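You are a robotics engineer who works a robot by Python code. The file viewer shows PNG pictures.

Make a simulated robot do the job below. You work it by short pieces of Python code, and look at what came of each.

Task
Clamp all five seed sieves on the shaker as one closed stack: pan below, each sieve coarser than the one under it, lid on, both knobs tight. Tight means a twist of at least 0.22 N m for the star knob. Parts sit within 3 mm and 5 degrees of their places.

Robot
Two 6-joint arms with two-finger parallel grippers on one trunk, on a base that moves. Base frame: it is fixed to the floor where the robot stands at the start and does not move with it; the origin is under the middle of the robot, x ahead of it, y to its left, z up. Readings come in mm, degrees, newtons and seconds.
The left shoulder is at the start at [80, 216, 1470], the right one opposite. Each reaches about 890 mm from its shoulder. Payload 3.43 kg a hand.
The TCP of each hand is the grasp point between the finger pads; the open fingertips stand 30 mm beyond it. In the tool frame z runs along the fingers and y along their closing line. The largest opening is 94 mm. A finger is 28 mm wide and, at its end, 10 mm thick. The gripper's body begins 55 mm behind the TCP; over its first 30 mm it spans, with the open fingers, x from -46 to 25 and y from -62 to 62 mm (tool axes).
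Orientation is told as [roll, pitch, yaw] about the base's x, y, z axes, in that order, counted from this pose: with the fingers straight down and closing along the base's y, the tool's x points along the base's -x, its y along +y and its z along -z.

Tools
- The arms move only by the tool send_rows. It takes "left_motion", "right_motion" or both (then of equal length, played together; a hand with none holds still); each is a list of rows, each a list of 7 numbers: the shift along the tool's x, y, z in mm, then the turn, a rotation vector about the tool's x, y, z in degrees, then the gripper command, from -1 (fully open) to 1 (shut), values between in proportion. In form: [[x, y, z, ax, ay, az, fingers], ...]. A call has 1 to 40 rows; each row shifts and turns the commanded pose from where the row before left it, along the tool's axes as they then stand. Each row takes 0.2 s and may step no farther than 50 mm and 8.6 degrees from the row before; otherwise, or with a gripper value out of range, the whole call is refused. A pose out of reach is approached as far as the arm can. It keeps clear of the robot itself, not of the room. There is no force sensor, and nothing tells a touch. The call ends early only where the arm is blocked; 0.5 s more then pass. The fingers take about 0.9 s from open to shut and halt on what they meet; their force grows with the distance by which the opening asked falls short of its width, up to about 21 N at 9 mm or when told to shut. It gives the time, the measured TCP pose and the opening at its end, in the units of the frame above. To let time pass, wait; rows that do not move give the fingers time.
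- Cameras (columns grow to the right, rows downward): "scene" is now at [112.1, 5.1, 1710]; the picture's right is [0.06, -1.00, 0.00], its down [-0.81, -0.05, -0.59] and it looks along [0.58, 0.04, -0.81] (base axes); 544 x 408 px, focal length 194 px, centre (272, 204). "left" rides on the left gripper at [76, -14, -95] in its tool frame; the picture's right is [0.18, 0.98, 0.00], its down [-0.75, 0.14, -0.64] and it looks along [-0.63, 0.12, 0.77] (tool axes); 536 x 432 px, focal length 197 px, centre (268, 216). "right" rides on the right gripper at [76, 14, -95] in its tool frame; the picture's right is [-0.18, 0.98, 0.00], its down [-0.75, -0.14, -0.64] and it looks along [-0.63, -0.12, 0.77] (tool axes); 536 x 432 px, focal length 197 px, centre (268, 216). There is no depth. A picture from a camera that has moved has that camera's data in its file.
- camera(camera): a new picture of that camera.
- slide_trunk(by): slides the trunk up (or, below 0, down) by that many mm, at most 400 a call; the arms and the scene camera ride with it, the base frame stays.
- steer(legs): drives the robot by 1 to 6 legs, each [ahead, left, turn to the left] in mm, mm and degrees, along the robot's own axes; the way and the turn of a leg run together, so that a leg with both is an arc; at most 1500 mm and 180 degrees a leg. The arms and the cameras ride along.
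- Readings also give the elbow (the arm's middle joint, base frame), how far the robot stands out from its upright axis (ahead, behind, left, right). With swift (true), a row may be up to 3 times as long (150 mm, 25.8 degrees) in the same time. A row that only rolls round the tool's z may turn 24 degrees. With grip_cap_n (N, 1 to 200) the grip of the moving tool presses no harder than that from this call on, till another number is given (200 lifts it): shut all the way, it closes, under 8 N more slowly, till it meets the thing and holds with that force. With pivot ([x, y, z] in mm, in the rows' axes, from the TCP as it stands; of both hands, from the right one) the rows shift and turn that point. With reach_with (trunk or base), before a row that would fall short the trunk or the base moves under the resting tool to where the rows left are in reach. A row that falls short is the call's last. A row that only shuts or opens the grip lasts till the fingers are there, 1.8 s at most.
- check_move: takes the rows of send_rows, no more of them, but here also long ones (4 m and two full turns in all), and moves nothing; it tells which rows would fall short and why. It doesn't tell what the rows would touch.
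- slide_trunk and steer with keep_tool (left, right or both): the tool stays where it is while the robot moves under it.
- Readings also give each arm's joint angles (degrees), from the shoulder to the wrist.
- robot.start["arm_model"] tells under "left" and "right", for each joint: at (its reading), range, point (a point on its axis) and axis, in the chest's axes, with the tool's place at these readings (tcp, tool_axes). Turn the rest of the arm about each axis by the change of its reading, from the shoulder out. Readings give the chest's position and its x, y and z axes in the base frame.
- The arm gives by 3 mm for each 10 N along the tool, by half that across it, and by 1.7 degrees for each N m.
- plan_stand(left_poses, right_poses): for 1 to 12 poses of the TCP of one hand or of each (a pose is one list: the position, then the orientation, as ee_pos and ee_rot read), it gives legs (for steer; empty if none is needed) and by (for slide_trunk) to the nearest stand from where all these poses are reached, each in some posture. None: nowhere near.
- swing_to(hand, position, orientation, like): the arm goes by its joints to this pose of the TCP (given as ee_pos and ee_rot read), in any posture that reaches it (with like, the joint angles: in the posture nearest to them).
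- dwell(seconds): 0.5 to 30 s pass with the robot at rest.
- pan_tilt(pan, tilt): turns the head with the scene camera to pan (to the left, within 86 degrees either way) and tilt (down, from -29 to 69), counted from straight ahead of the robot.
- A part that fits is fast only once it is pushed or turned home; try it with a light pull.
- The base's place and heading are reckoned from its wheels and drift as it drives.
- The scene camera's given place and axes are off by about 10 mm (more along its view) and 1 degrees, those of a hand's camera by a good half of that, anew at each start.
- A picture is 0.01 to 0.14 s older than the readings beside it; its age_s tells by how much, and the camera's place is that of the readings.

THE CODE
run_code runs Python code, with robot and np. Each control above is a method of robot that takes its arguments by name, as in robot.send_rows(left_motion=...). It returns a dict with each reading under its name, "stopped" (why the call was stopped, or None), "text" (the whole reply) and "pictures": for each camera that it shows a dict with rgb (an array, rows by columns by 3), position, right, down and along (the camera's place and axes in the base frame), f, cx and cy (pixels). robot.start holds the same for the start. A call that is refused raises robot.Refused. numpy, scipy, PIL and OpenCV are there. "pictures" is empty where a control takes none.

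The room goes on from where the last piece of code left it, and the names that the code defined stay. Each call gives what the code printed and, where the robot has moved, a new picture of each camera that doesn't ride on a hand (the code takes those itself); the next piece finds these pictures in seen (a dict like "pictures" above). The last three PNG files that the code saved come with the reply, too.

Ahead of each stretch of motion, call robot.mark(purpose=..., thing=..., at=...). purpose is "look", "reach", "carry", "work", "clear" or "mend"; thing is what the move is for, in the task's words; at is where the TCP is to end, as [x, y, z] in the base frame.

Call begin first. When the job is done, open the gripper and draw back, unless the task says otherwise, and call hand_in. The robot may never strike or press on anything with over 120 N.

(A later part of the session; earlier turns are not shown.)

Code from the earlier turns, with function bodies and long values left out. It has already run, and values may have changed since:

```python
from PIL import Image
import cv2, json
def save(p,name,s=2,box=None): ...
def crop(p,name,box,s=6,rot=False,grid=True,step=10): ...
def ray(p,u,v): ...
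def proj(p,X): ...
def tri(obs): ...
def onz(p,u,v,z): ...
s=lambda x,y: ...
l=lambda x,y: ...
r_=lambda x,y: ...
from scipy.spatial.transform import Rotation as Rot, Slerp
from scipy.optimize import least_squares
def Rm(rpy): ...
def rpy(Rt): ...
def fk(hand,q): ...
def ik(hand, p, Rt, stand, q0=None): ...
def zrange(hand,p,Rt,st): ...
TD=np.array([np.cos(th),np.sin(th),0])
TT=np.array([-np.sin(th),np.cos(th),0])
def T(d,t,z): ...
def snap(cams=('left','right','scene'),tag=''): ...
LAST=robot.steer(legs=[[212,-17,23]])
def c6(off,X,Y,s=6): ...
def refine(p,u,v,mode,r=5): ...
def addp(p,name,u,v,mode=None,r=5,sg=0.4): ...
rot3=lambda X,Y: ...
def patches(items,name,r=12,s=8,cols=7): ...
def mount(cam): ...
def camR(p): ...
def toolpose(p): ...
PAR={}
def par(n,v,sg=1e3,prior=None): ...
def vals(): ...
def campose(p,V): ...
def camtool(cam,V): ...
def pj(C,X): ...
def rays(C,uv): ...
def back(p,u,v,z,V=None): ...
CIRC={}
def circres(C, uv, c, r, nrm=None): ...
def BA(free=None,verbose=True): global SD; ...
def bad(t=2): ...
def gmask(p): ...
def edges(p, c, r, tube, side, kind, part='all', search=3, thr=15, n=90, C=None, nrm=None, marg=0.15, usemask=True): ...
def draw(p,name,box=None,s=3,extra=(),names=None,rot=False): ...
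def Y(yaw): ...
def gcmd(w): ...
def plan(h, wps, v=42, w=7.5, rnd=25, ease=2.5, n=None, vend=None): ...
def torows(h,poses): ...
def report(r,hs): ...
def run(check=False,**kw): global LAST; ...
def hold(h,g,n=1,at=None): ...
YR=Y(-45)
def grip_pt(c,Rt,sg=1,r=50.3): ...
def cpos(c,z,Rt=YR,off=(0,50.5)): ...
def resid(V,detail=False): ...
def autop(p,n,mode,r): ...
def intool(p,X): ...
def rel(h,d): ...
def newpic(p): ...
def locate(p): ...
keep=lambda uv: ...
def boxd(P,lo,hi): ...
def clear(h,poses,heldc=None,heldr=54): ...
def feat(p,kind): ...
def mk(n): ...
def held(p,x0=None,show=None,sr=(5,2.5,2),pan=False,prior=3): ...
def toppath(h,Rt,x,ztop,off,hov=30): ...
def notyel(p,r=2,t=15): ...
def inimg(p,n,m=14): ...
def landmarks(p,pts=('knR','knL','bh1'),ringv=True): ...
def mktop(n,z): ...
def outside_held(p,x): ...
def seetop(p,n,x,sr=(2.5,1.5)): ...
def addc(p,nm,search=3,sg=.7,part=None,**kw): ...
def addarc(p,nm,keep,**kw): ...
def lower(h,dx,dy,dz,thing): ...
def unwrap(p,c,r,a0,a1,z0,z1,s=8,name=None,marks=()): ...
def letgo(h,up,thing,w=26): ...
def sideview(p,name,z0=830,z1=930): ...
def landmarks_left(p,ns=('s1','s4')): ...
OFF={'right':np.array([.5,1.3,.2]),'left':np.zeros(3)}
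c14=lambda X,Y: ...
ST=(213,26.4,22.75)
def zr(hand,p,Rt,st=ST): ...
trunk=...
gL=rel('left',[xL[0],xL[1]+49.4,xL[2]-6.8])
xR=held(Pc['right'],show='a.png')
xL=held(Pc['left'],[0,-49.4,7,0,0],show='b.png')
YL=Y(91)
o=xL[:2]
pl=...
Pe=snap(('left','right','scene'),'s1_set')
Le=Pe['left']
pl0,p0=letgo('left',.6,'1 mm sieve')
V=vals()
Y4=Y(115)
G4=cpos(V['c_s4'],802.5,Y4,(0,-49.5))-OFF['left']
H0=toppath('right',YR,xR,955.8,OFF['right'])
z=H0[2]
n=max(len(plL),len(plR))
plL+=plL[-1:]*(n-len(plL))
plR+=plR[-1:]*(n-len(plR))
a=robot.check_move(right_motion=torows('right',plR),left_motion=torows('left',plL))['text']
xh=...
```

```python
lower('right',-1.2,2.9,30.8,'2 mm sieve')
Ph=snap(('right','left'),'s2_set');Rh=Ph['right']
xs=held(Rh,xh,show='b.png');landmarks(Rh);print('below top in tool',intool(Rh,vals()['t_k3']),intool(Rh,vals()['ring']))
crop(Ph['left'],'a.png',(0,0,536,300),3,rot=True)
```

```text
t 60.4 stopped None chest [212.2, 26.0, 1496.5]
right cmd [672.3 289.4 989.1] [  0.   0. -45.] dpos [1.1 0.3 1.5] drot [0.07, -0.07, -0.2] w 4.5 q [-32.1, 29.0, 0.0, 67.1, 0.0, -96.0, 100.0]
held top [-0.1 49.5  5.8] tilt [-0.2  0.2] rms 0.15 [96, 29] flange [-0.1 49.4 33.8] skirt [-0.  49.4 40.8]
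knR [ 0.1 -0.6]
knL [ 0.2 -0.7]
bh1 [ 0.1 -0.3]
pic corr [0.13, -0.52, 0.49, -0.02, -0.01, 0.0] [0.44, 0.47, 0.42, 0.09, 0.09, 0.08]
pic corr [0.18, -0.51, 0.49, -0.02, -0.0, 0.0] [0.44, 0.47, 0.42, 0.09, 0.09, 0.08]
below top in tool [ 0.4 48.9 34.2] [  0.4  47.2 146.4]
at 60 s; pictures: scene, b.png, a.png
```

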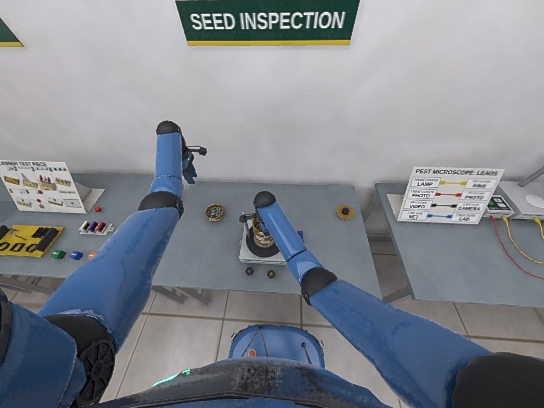

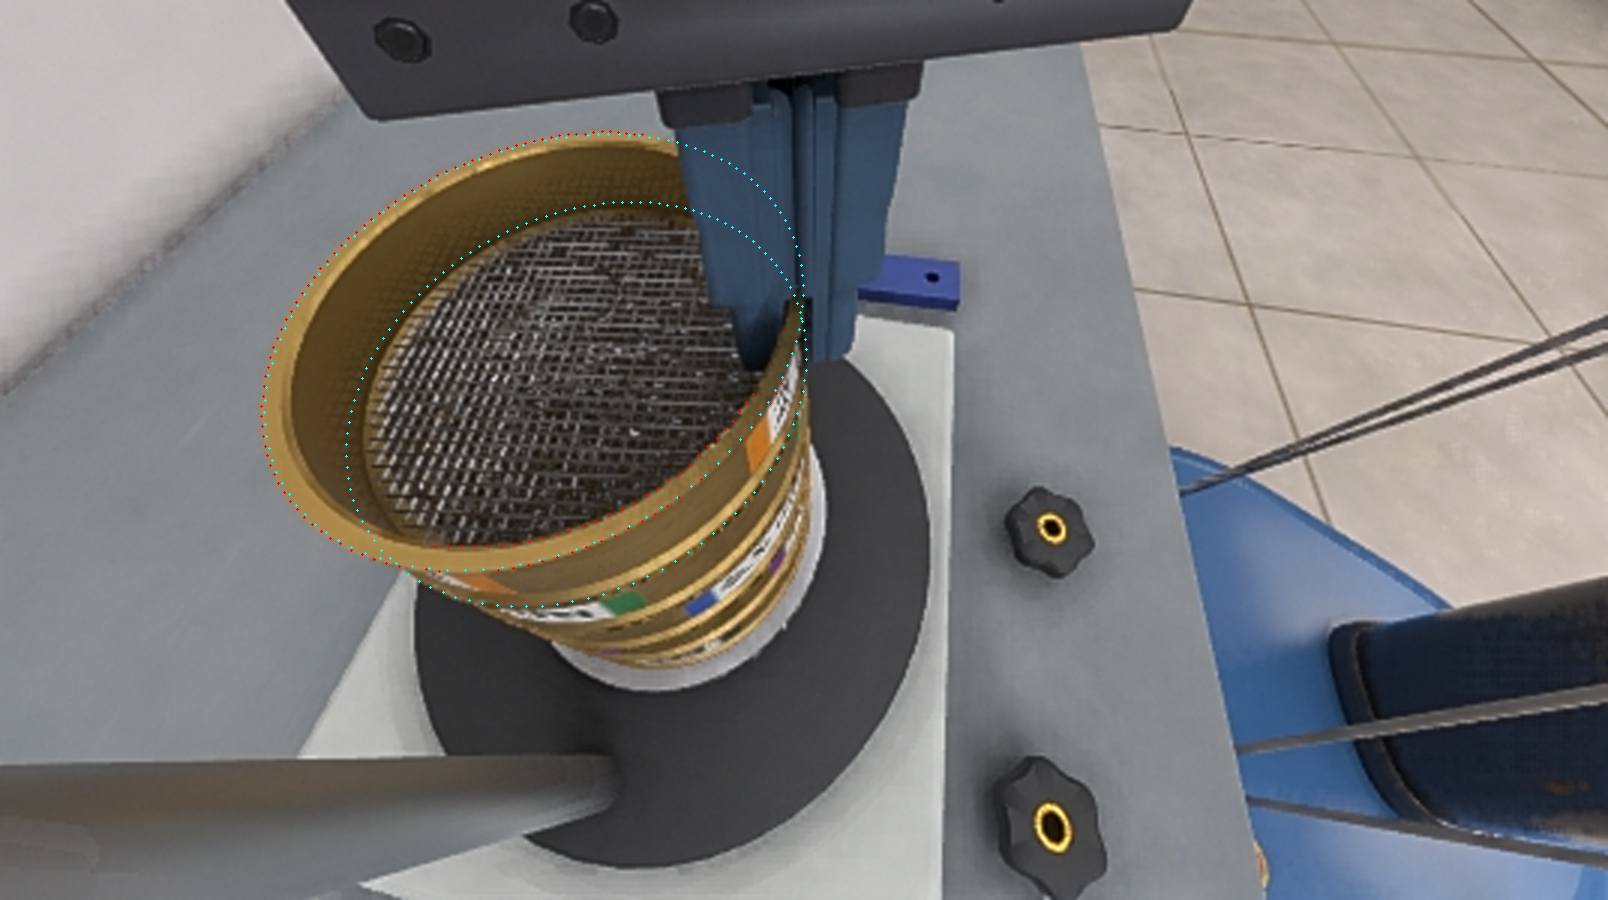

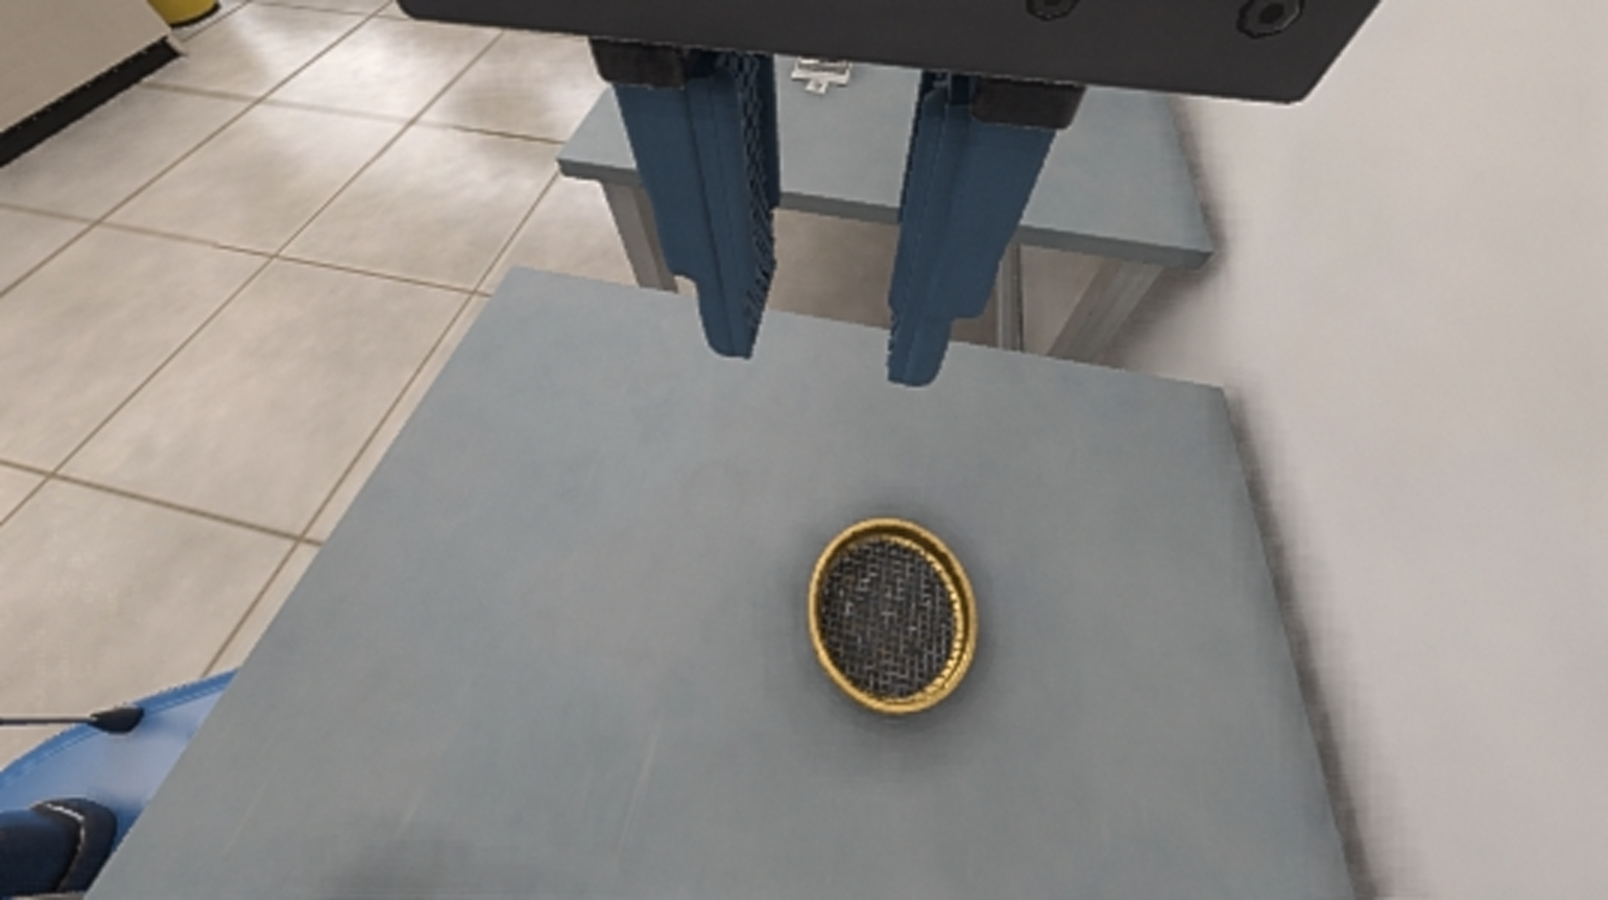

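```python
robot.mark(purpose='clear',thing='2 mm sieve',at=rel('right',[0,-1.3,-50]).tolist())
p0=rel('right',[.2,-1.4,-.8])
run(right=[(p0,YR,0),(p0,YR,26)])
V=vals();RL=Rm([0,-30,11]);fw=np.array([np.cos(np.radians(11)),np.sin(np.radians(11)),0]);print(RL[:,2])
GL=np.r_[V['c_lid']+[4,0],806]-9.5*fw-OFF['right']
HL=GL+[0,0,40]-12*fw
plR=plan('right',[(p0+[0,0,44],YR,26),(T(668,-5,1033),YR,30),(T(668,-160,1036),Rm([0,-5,-35]),45),(T(820,-320,1095),Rm([0,-20,-10]),60),(HL+[0,0,295],RL,64)],rnd=40)
clear('right',plR);print([np.round(q[0]-p0) for q in plR[:4]]);print(ik('right',GL,RL,(*ST,1201)),ik('right',HL,RL,(*ST,1201)))
a=robot.check_move(right_motion=torows('right',plR))['text'];print(a)
if 'every row' in a:
    robot.mark(purpose='reach',thing='lid and 4 mm sieve',at=GL.tolist())
    run(right=plR)
    Pi=snap(('right',),'lid_high')
    trunk(-295)
    Pj=snap(('right','left','scene'),'lid_above')
    draw(Pj['right'],'a.png',names=['lid_to','lidk_d'],rot=True);draw(Pj['left'],'b.png',names=['s4_to','s4_bo'],rot=True)
    crop(Pj['scene'],'c.png',(200,130,330,260),8)
```

```text
t 61.1 stopped None chest [212.2, 26.0, 1496.5]
right cmd [671.2 288.6 989.9] [  0.   0. -45.] dpos [1.7 0.5 0.2] drot [0.07, -0.07, -0.2] w 26.6 q [-32.1, 28.7, 0.0, 67.5, 0.0, -96.1, 100.0]
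[ 0.5  0.1 -0.9]
rod clearance {'body': 23, 'upper': 24, 'fing': 55, 'cam': 32}
[array([-0., -0.,  8.]), array([-4., -2., 31.]), array([-34., -22.,  43.]), array([-43., -57.,  44.])]
(array([ 11.7,  49.6,   0. ,  45.1,  -0. , -64.7,   0. ]), np.float64(2.2004899026994606e-13)) (array([ 11.7,  47.1,   0. ,  57.2,  -0. , -74.3,   0. ]), np.float64(6.801648750787273e-13))
every row is in reach
t 65.4 stopped None chest [212.2, 26.1, 1496.5]
right cmd [1066.9   -6.  1141.5] [  0. -30.  11.] dpos [ 1.8  1.1 -0.4] drot [-0.23, 0.26, 0.2] w 63.4 q [11.7, 47.7, 0.0, 55.8, -0.1, -73.8, -0.1]
t 69.4 stopped None chest [212.5, 25.4, 1206.1]
left cmd [692.8 664.6 849.1] [  0.   0. 115.] dpos [ 2.3  1.8 -2. ] drot [0.05, 0.13, 0.0] w 29.6 q [17.0, 56.0, 0.0, 43.8, -0.1, -99.9, 75.2]
right cmd [1066.9   -6.   851.1] [  0. -30.  11.] dpos [ 2.   0.8 -4.6] drot [-0.21, 0.16, 0.1] w 63.4 q [11.7, 47.5, 0.0, 55.6, -0.1, -73.3, -0.1]
at 69 s; pictures: scene, a.png, b.png, c.png
```

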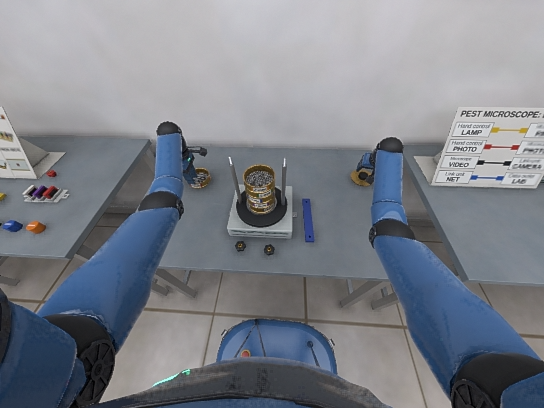

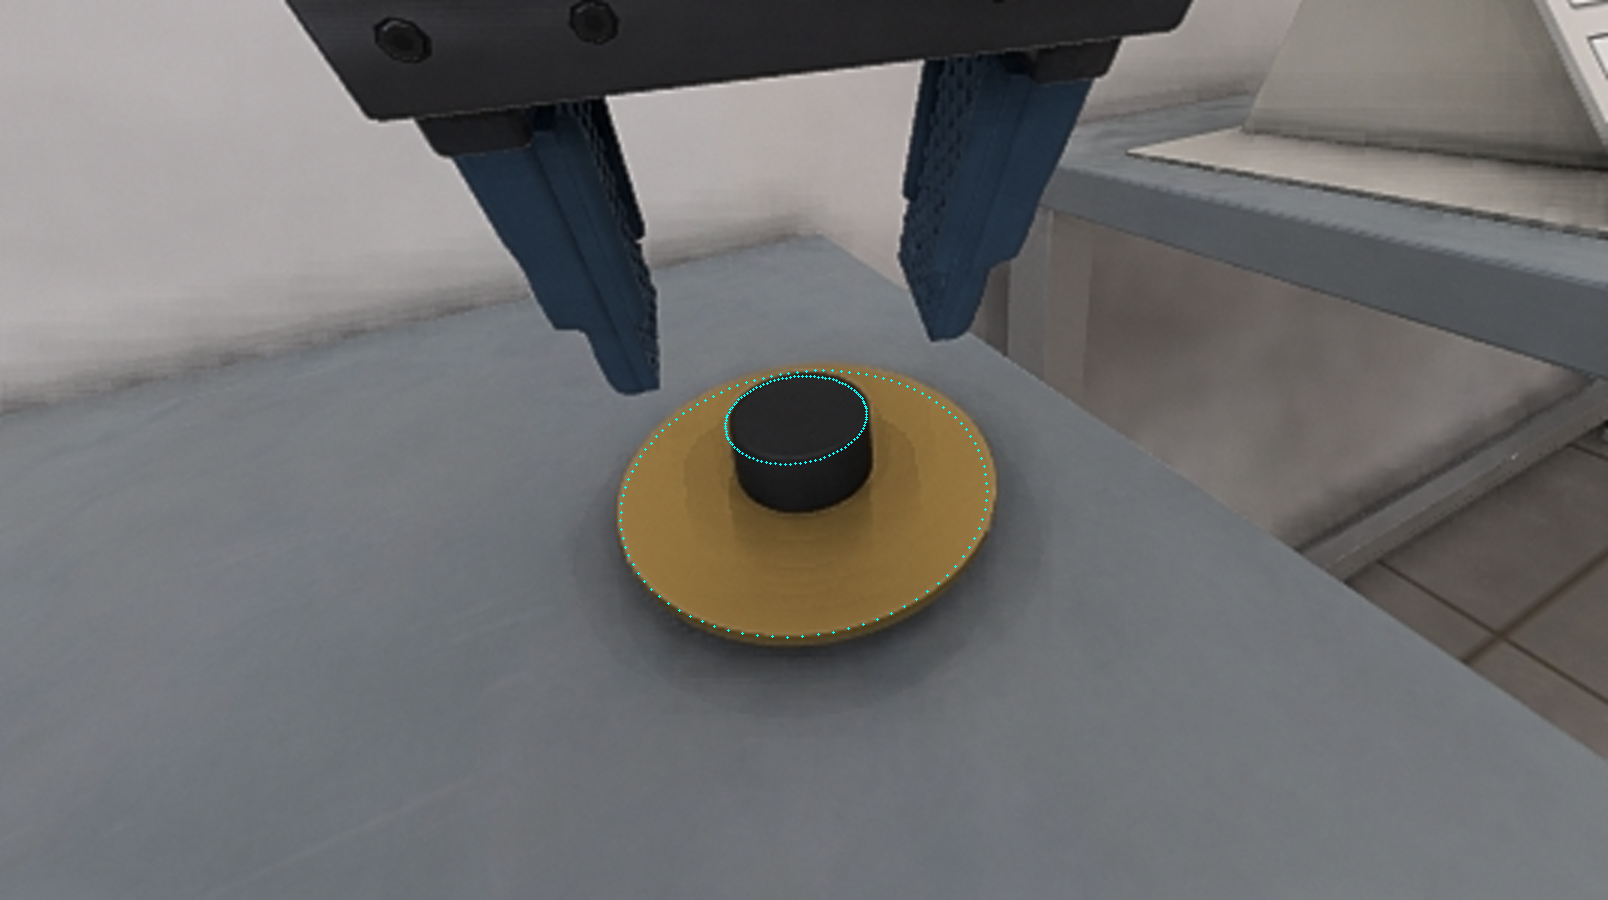

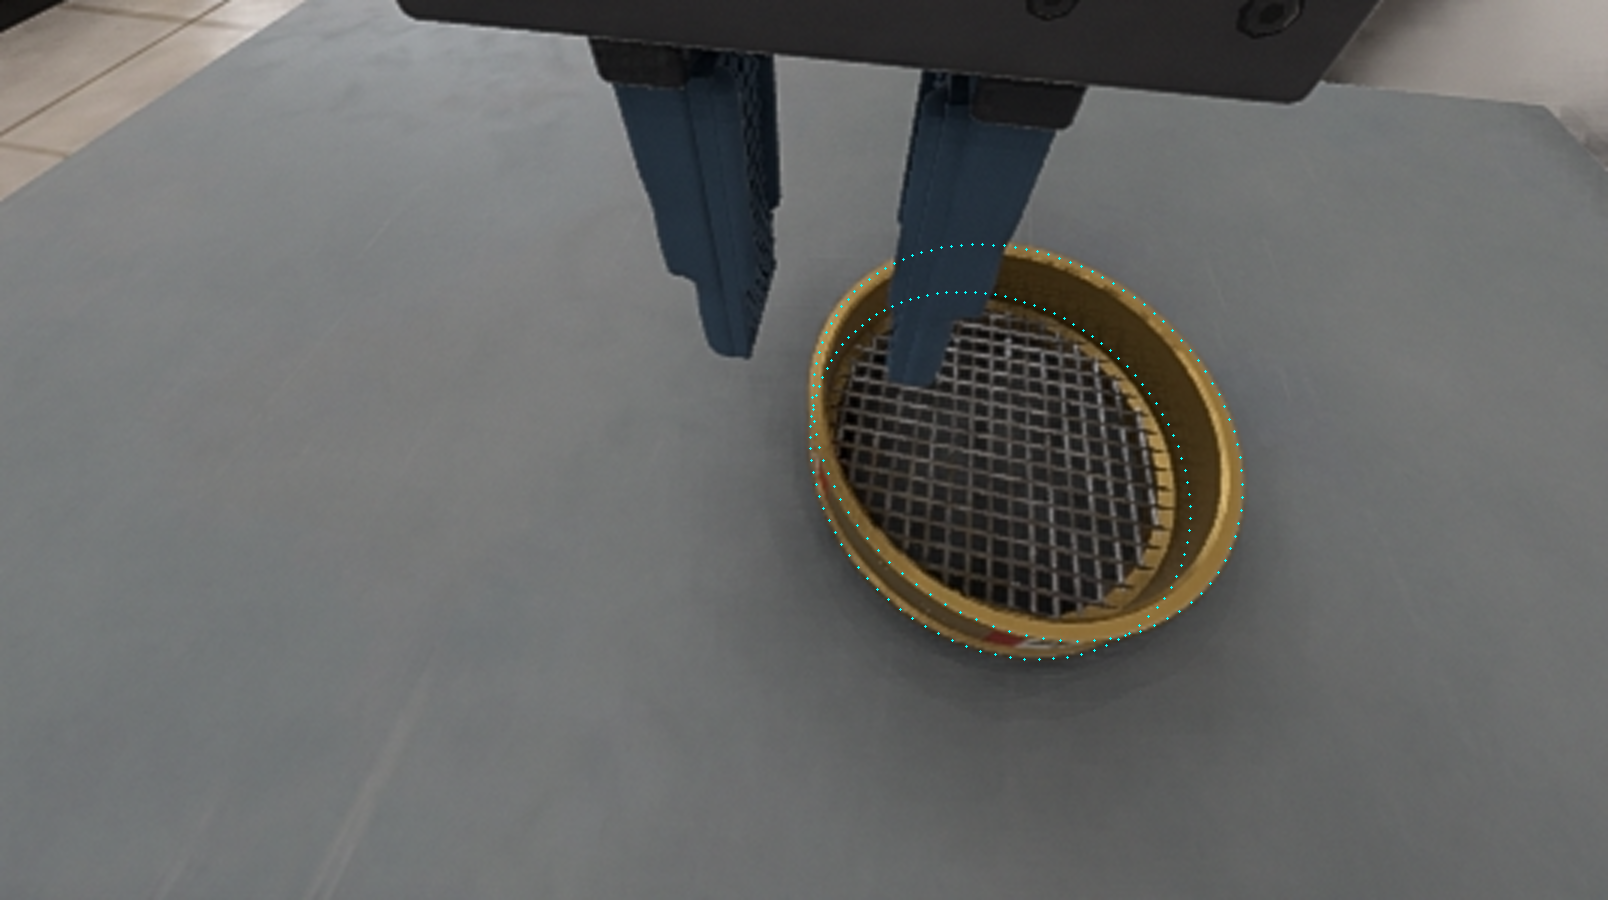

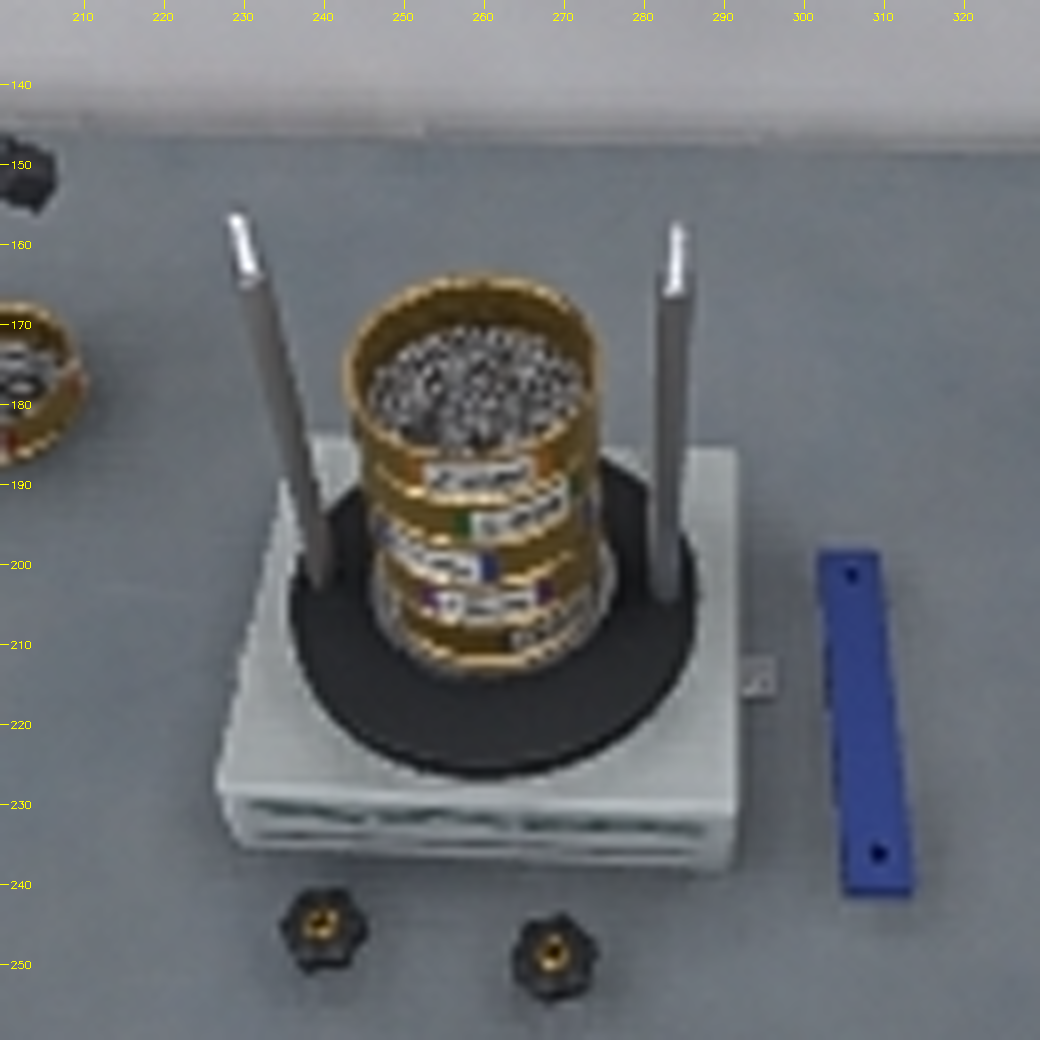

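```python
Rj,Ri=Pj['right'],Pi['right'];newpic(Rj);newpic(Ri)
par('lid',[52.3,771,19.5,789,772],[.5,10,5,15,15]);CIRC['lidb_d']=lambda V:(np.r_[V['c_lid'],V['lid'][4]],V['lid'][2],0)
fr=lambda k:k in('c_lid','lid','pic%d'%Rj['id'],'pic%d'%Ri['id'])
for sr in (5,3,2):
    for p in (Rj,Ri):
        addc(p,'lid_to',sr,thr=15,part='all',n=120)
        addc(p,'lidk_d',sr,thr=25,part='far',marg=.05)
    addc(Rj,'lidb_d',sr,thr=15,part='near',marg=.05)
    BA(fr,verbose=False)
BA(fr)
draw(Rj,'a.png',box=(190,70,340,190),s=9,rot=True);draw(Ri,'b.png',rot=True)
V=vals();print(intool(Rj,np.r_[V['c_lid'],V['lid'][1]]))
```

```text
cost 339.0535880139952 4112
c_lid [1087.02, -2.24] +- [1.03, 0.35]
lid [51.97, 770.78, 19.38, 788.83, 771.64] +- [0.27, 0.5, 0.19, 0.46, 0.56]
pic40 [0.71, -0.21, -0.69, -0.04, 0.21, -0.01] +- [0.84, 0.49, 0.57, 0.1, 0.1, 0.12]
pic39 [-0.85, -0.24, -0.43, -0.03, 0.11, -0.01] +- [0.88, 0.76, 0.97, 0.1, 0.1, 0.12]
[20.  -0.  74.7]
at 69 s; pictures: a.png, b.png
```

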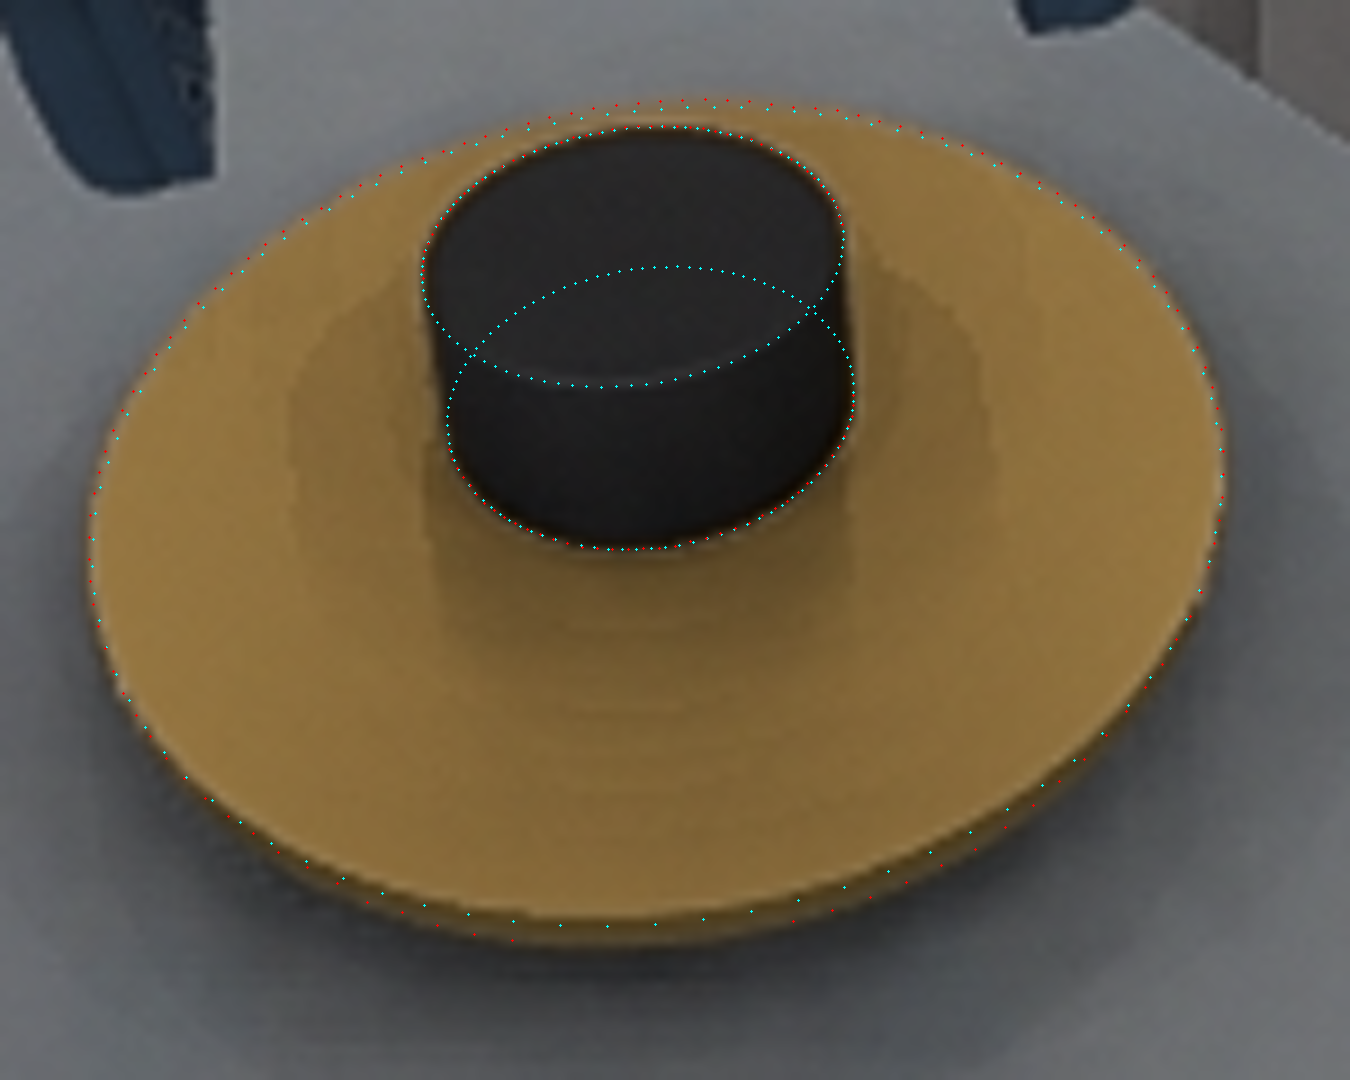

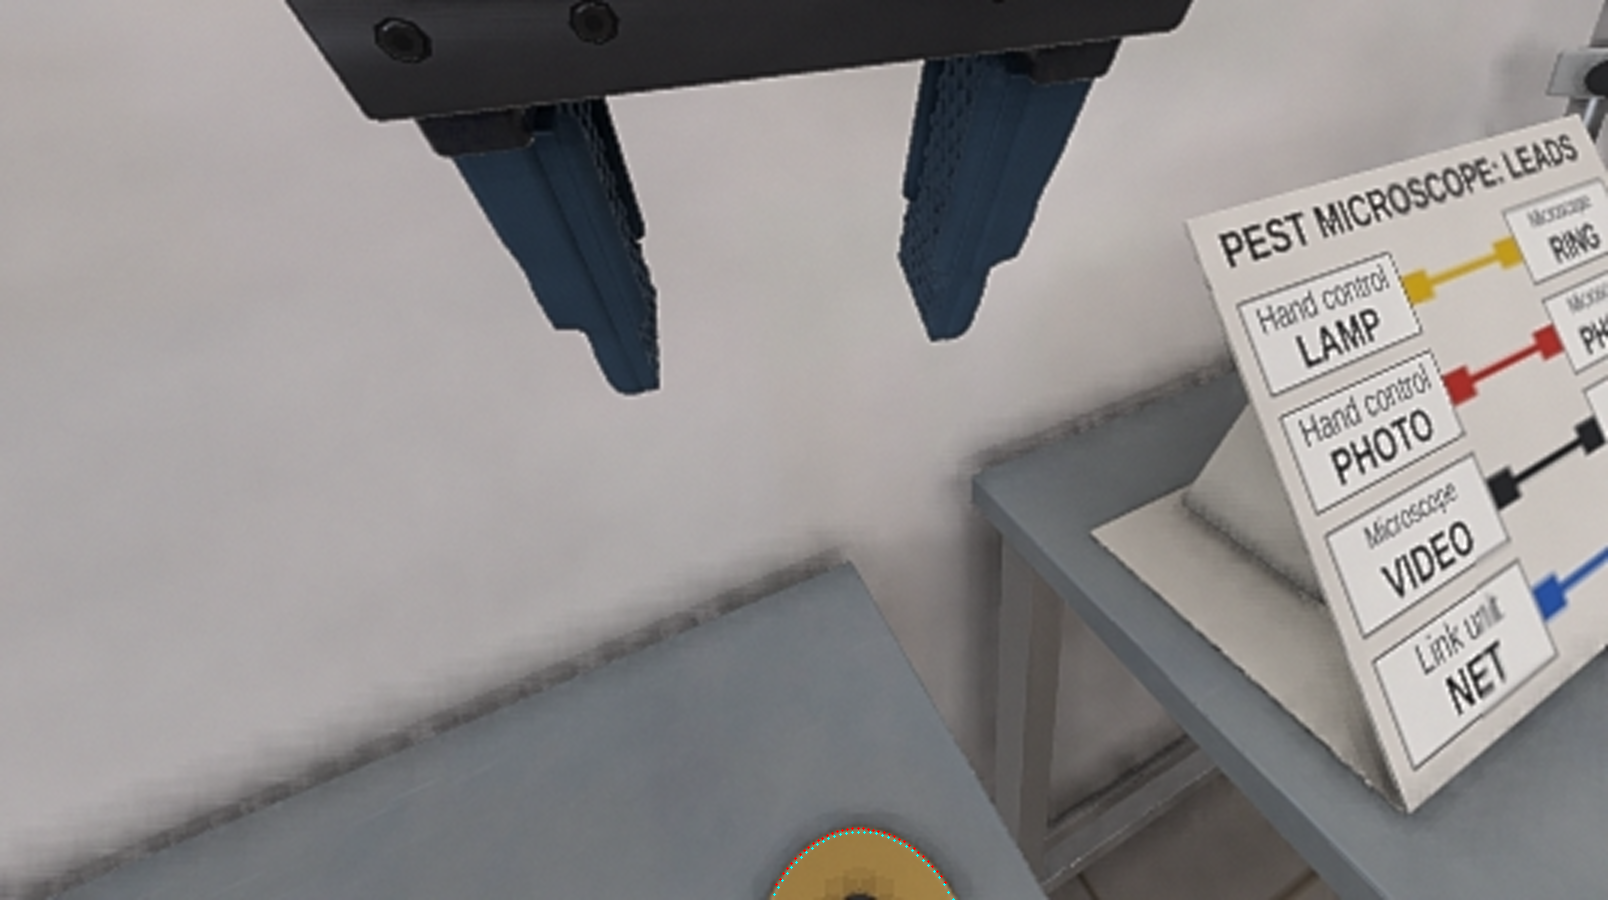

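```python
V=vals()
lc=intool(Rj,np.r_[V['c_lid'],771.3]);want=RL.T@(9.5*fw+[0,0,-36]);print(lc,want)
gR=rel('right',lc-want)
xL=held(Pj['left'],np.r_[intool(Pj['left'],np.r_[V['c_s4'],V['rim'][2]]),0,0],prior=300)
gL=rel('left',[xL[0],xL[1]+49.7,xL[2]-7.3]);print(gR,gL)
robot.mark(purpose='reach',thing='lid and 4 mm sieve',at=gR.tolist())
plR=plan('right',[(gR,None,54)],v=22);plL=plan('left',[(gL,None,24)],n=len(plR))
run(right=plR+[(gR,RL,0)],left=plL+[(gL,Y4,0)])
Pk=snap(('right','left'),'lid_grip')
xL=held(Pk['left'],[0,-49.4,7,0,0],show='b.png')
def heldlid(p,c0,n0,show=None,prior=3):
    V=vals();C=camtool(p['cam'],V);x=np.r_[c0,0,0];Q0=Rot.align_vectors([n0],[[0,0,1]])[0].as_matrix();B=V['bias'][1]
    def geo(x):
        n=Q0@[x[3],x[4],1.];return x[:3],n/np.linalg.norm(n)
    for s_ in (5,2.5,2):
        c,n=geo(x);kw=dict(C=C,nrm=n,n=140)
        E=[(edges(p,c,52.2,0,1,'rb','far',s_,thr=18,marg=-.25,**kw),52.2,0,B),(edges(p,c,52.2,0,1,'lum','near',s_,thr=14,marg=.25,**kw),52.2,0,0),
           (edges(p,c+.5*n,19.4,0,1,'dark','near',s_,thr=15,**kw),19.4,.5,0),(edges(p,c+17.6*n,19.4,0,1,'dark','far',s_,thr=20,**kw),19.4,17.6,0)]
        def f(x):
            c,n=geo(x);o=[]
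            for uv,rr,dz,b in E:
                if len(uv): d,L_=circres(C,uv,c+dz*n,rr,n);o.append(d*197/L_-b)
            return np.r_[np.concatenate(o),x[3:]*prior]
        o=least_squares(f,x,loss='soft_l1',f_scale=.4);x=o.x
    c,n=geo(x);print('lid top',c,'tilt',np.degrees(x[3:]),'rms',round(np.sqrt((o.fun**2).mean()),2),[len(e[0]) for e in E])
    if show:
        s=3;im=cv2.resize(p['rgb'][:300],None,fx=s,fy=s,interpolation=cv2.INTER_CUBIC)
        Q=Rot.align_vectors([n],[[0,0,1]])[0].as_matrix();a=np.linspace(0,2*np.pi,120);e=np.c_[np.cos(a),np.sin(a),0*a]@Q.T
        for uv,rr,dz,b in E:
            for q in (pj(C,c+dz*n+rr*e)+.5)*s-.5: cv2.circle(im,(int(round(q[0])),int(round(q[1]))),1,(0,255,255),-1)
            for q in (uv+.5)*s-.5: cv2.circle(im,(int(round(q[0])),int(round(q[1]))),1,(255,0,0),-1)
        Image.fromarray(im[::-1,::-1]).save(show)
    return c,n
NL=RL.T@[0,0,1]
heldlid(Rj,lc,NL)
cl,nl=heldlid(Pk['right'],want,NL,'a.png');print(RL@cl)
```

```text
[19.8 -0.  74.2] [ 9.8  0.  35.9]
held top [  0.9 -49.3  50.5] tilt [-0. -0.] rms 0.16 [123, 28] flange [  1.  -49.3  78.5] skirt [  1.  -49.3  85.5]
[1077.3   -4.   812.9] [692.8 663.6 805.9]
t 71.7 stopped None chest [212.5, 25.6, 1206.0]
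left cmd [692.8 663.6 805.9] [  0.   0. 115.] dpos [ 0.6  1.9 -3.2] drot [-0.04, 0.09, -0.0] w 5.8 q [17.0, 55.8, 0.0, 36.3, -0.1, -92.2, 75.3]
right cmd [1077.3   -4.   812.9] [ -0. -30.  11.] dpos [-0.1  0.7 -3.9] drot [-0.15, -0.13, -0.0] w 38.4 q [11.6, 49.5, 0.0, 44.9, -0.2, -64.3, 0.1]
held top [ -0.  -49.9   6.8] tilt [-0.1  0.1] rms 0.15 [101, 27] flange [  0.  -50.   34.8] skirt [  0.  -50.   41.8]
lid top [19.4 -0.1 75.4] tilt [-0.3 -0.1] rms 0.16 [102, 38, 55, 68]
lid top [ 9.   0.1 38. ] tilt [-0.7 -0.1] rms 0.34 [56, 20, 54, 45]
[ 11.    2.2 -37.4]
at 72 s; pictures: scene, b.png, a.png
```

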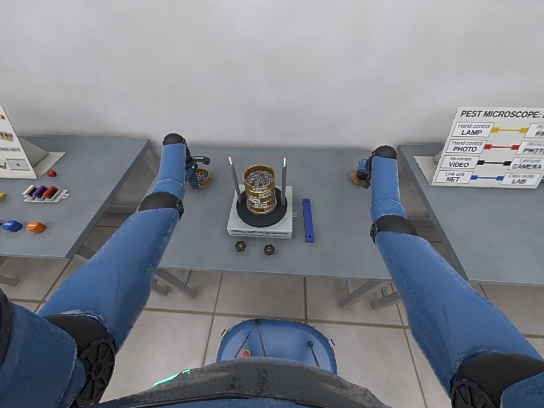

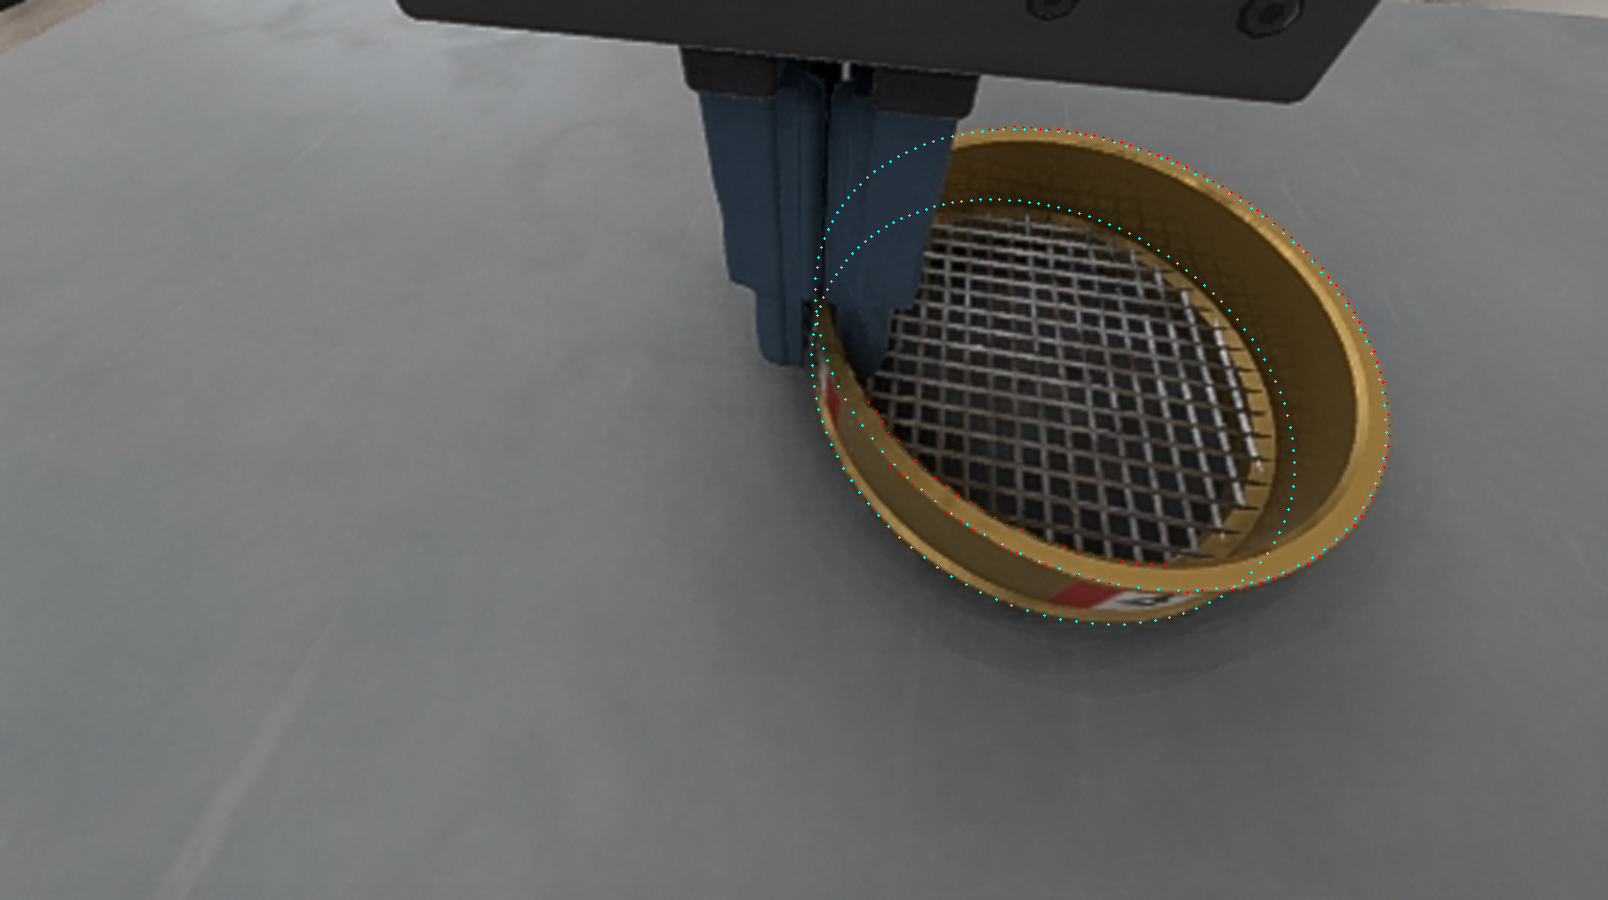

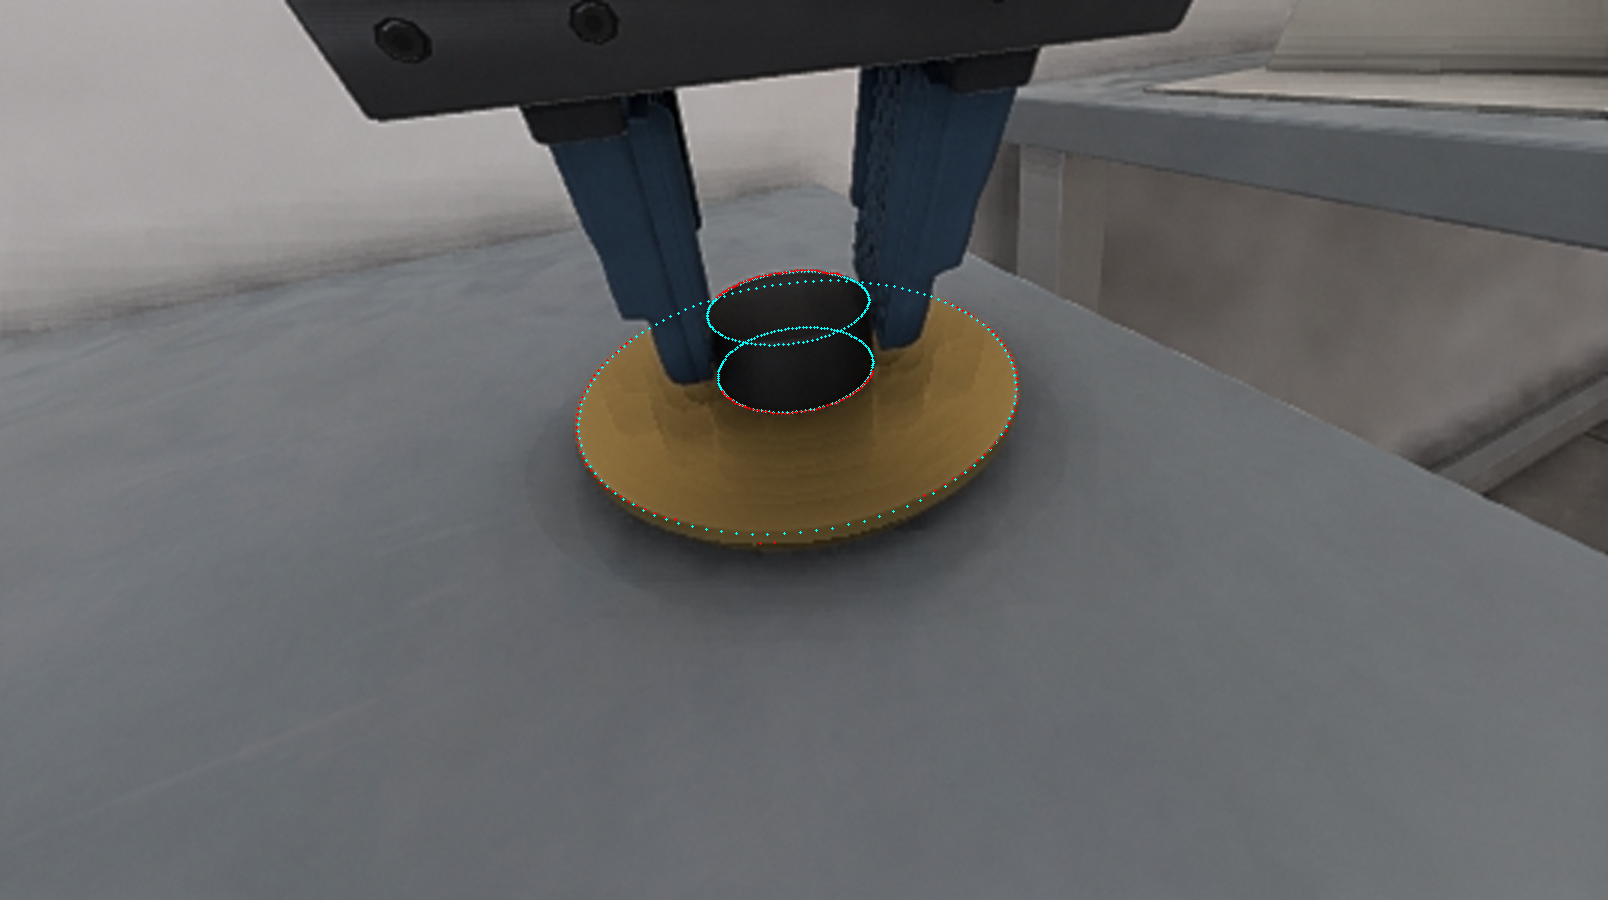

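```python
print(LAST['trunk travel left (down, up)'])
robot.mark(purpose='carry',thing='4 mm sieve and lid',at=(gL+[0,0,298]).tolist())
trunk(min(300,LAST['trunk travel left (down, up)'][1]))
print(LAST['trunk travel left (down, up)'])
ring=vals()['ring'];OFF['left']=np.array([1.2,0,.5])
tgt=(vals()['t_k3']+ring)/2
H0=cpos(tgt,984+28+xL[2]+25,YL,xL[:2])-OFF['left'];z=H0[2];o=xL[:2]
pl=plan('left',[(cpos(T(720,225,0),z+15,Y(98),o),Y(98),0),(cpos(T(672,100,0),z-2,YL,o),YL,0),(cpos(T(715,28,0),z+2,YL,o),YL,0),(H0,YL,0)],rnd=50)
clear('left',pl,o)
a=robot.check_move(left_motion=torows('left',pl))['text'];print(a)
if 'every row' in a:
    robot.mark(purpose='carry',thing='4 mm sieve',at=(H0-[0,0,25]).tolist())
    run(left=pl)
    Pl=snap(('left','right'),'s4_hover');Ll=Pl['left']
    xh=held(Ll,xL);cl,nl=heldlid(Pl['right'],cl,NL,'b.png');landmarks(Ll);mktop('k4',984);PAR['t_k4'][2][2]=.5;seetop(Ll,'k4',xh)
    draw(Ll,'a.png',box=(76,0,336,200),s=6,rot=True)
```

```text
[-536.0, 304.0]
t 75.9 stopped None chest [214.1, 26.9, 1502.4]
left cmd [ 692.8  663.6 1102.3] [  0.   0. 115.] dpos [ 1.7  1.  -0.6] drot [-0.04, 0.31, 0.0] w 5.7 q [17.0, 55.8, 0.0, 36.8, -0.1, -92.9, 75.3]
right cmd [1077.3   -4.  1109.3] [ -0. -30.  11.] dpos [ 0.9  1.9 -1.7] drot [0.0, 0.0, 0.0] w 38.4 q [11.7, 49.3, 0.0, 45.7, 0.0, -65.0, -0.1]
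[-836.0, 4.0]
rod clearance {'body': 40, 'upper': 65, 'fing': 53, 'cam': 65, 'held': 19}
left hand would fall short: row 7 (row 7: joint 5 at its end (1 is at the shoulder); short by 31.0 mm and 2.0 degrees; another posture of the arm reaches the last pose; with reach_with the robot looks for a place from which the rows are in reach)
at 76 s; pictures: scene
```

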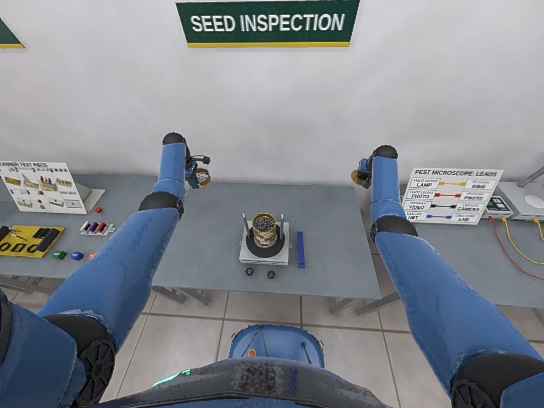

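```python
def qs(h,pl):
    st=(*LAST['chest position'][:2],22.75,LAST['chest position'][2]);q=LAST[h+'_joint angles']
    for p,R_,g in pl:
        q,e=ik(h,p,R_,st,q);print(np.round([p@TD,p@TT,p[2]]),np.round(q),round(e,1))
pl=plan('left',[(cpos(T(740,225,0),z-6,Y(98),o),Y(98),0),(cpos(T(676,110,0),z-18,YL,o),YL,0),(cpos(T(718,30,0),z-2,YL,o),YL,0),(H0,YL,0)],rnd=45)
clear('left',pl,o);qs('left',pl)
print([(round(np.linalg.norm((p+R_@xL[:3]-ring)[:2])),round(p[2]-42-984)) for p,R_,g in pl])
a=robot.check_move(left_motion=torows('left',pl))['text'];print(a)
```

```text
rod clearance {'body': 40, 'upper': 65, 'fing': 53, 'cam': 65, 'held': 19}
[ 890.  337. 1100.] [ 17.  52.   0.  44.   0. -96.  75.] 0.0
[ 870.  327. 1094.] [  17.   46.    0.   54.    0. -100.   73.] 0.0
[ 835.  309. 1083.] [  16.   38.    0.   67.    0. -105.   71.] 0.0
[ 801.  292. 1072.] [  15.   31.    0.   78.    0. -109.   69.] 0.0
[ 767.  275. 1061.] [  14.   24.    0.   86.    0. -111.   67.] 0.0
[ 733.  258. 1050.] [  13.   18.    0.   94.    0. -112.   65.] 0.0
[ 700.  239. 1040.] [  12.   12.    0.  101.    0. -113.   64.] 0.0
[ 675.  208. 1034.] [   8.    7.    0.  106.    0. -113.   65.] 0.0
[ 655.  174. 1030.] [   3.    4.    0.  109.    0. -113.   68.] 0.0
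[ 639.  138. 1027.] [  -3.    1.    0.  112.    0. -113.   72.] 0.0
[ 646.  100. 1031.] [  -9.    3.    0.  111.    0. -114.   77.] 0.0
[ 665.   66. 1038.] [ -13.    7.    0.  107.    0. -114.   81.] 0.0
[ 699.   47. 1042.] [ -15.   13.    0.  100.    0. -113.   83.] 0.0
[ 722.   43. 1043.] [ -14.   17.    0.   95.    0. -111.   83.] 0.0
[ 730.   42. 1043.] [ -14.   18.    0.   93.    0. -111.   83.] 0.0
[(356, 74), (336, 68), (305, 57), (275, 46), (249, 35), (226, 24), (206, 14), (180, 8), (154, 4), (134, 1), (103, 5), (70, 12), (32, 16), (8, 17), (1, 17)]
every row is in reach
at 76 s; pictures: scene
```

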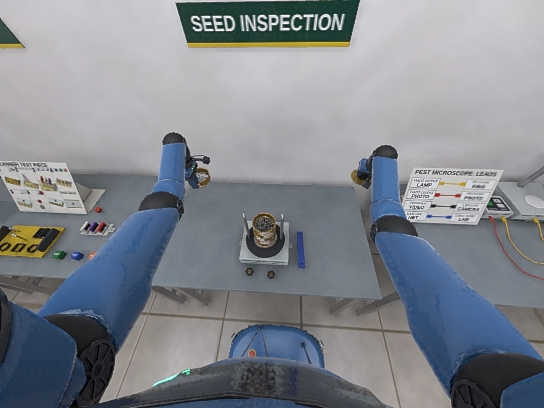

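```python
def lean(R_,deg): return Rot.from_rotvec(-TT*np.radians(deg)).as_matrix()@R_
pl=plan('left',[(cpos(T(740,225,0),z+12,Y(98),o),lean(Y(98),4),0),(cpos(T(676,110,0),z+3,YL,o),lean(YL,6),0),(cpos(T(718,30,0),z+5,YL,o),lean(YL,3),0),(H0,YL,0)],rnd=45)
clear('left',pl,o);qs('left',pl[5:])
a=robot.check_move(left_motion=torows('left',pl))['text'];print(a)
if 'every row' in a:
    robot.mark(purpose='carry',thing='4 mm sieve',at=(H0-[0,0,25]).tolist())
    run(left=pl)
    Pl=snap(('left','right'),'s4_hover');Ll=Pl['left']
    xh=held(Ll,xL);cl,nl=heldlid(Pl['right'],cl,NL,'b.png');landmarks(Ll);mktop('k4',984);PAR['t_k4'][2][2]=.5;seetop(Ll,'k4',xh)
    draw(Ll,'a.png',box=(76,0,336,200),s=6,rot=True)
```

```text
rod clearance {'body': 40, 'upper': 65, 'fing': 53, 'cam': 65, 'held': 18}
[ 731.  258. 1064.] [  13.   17.    0.   99.    1. -112.   65.] 0.0
[ 699.  237. 1057.] [  12.   11.    0.  106.    1. -113.   64.] 0.0
[ 674.  207. 1053.] [   8.    6.    0.  111.    1. -112.   66.] 0.0
[ 655.  173. 1050.] [   3.    2.    0.  115.    0. -112.   68.] 0.0
[ 639.  137. 1047.] [  -3.   -1.    0.  118.   -0. -111.   72.] 0.0
[ 646.   99. 1047.] [  -9.    1.    0.  116.   -1. -112.   77.] 0.0
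[ 666.   65. 1048.] [ -14.    6.    0.  110.   -1. -113.   82.] 0.0
[ 699.   46. 1046.] [ -15.   12.    0.  101.   -0. -112.   83.] 0.0
[ 722.   43. 1044.] [ -14.   17.    0.   95.   -0. -111.   83.] 0.0
[ 730.   42. 1043.] [ -14.   18.    0.   93.    0. -111.   83.] 0.0
every row is in reach
t 79.4 stopped None chest [213.6, 26.0, 1503.1]
left cmd [ 655.8  323.6 1043.3] [ 0.  0. 91.] dpos [0.6 0.7 0.7] drot [-0.0, 0.2, 0.0] w 5.7 q [-14.1, 18.4, 0.0, 92.5, 0.0, -111.0, 82.4]
held top [ -0.  -50.1   7.3] tilt [-0.  -0.2] rms 0.13 [99, 28] flange [ -0.  -50.   35.3] skirt [ -0.  -50.   42.3]
lid top [ 8.8  0.1 38.4] tilt [-0.9 -0.1] rms 0.24 [55, 15, 54, 44]
knR [-0.5  1.1]
knL [-0.4  0.4]
pic corr [0.12, -0.94, 0.83, -0.06, 0.01, -0.05] [0.54, 0.54, 0.56, 0.1, 0.09, 0.09]
pic corr [0.1, -0.99, 1.04, -0.04, 0.0, -0.04] [0.55, 0.54, 0.57, 0.1, 0.1, 0.09]
k4 [708.4 324.2 984. ] [0.4 0.3 0.5] in tool [  1.  -52.   59.6] ring axis in tool [  1.3 -50.   59.6]
at 79 s; pictures: scene, b.png, a.png
```

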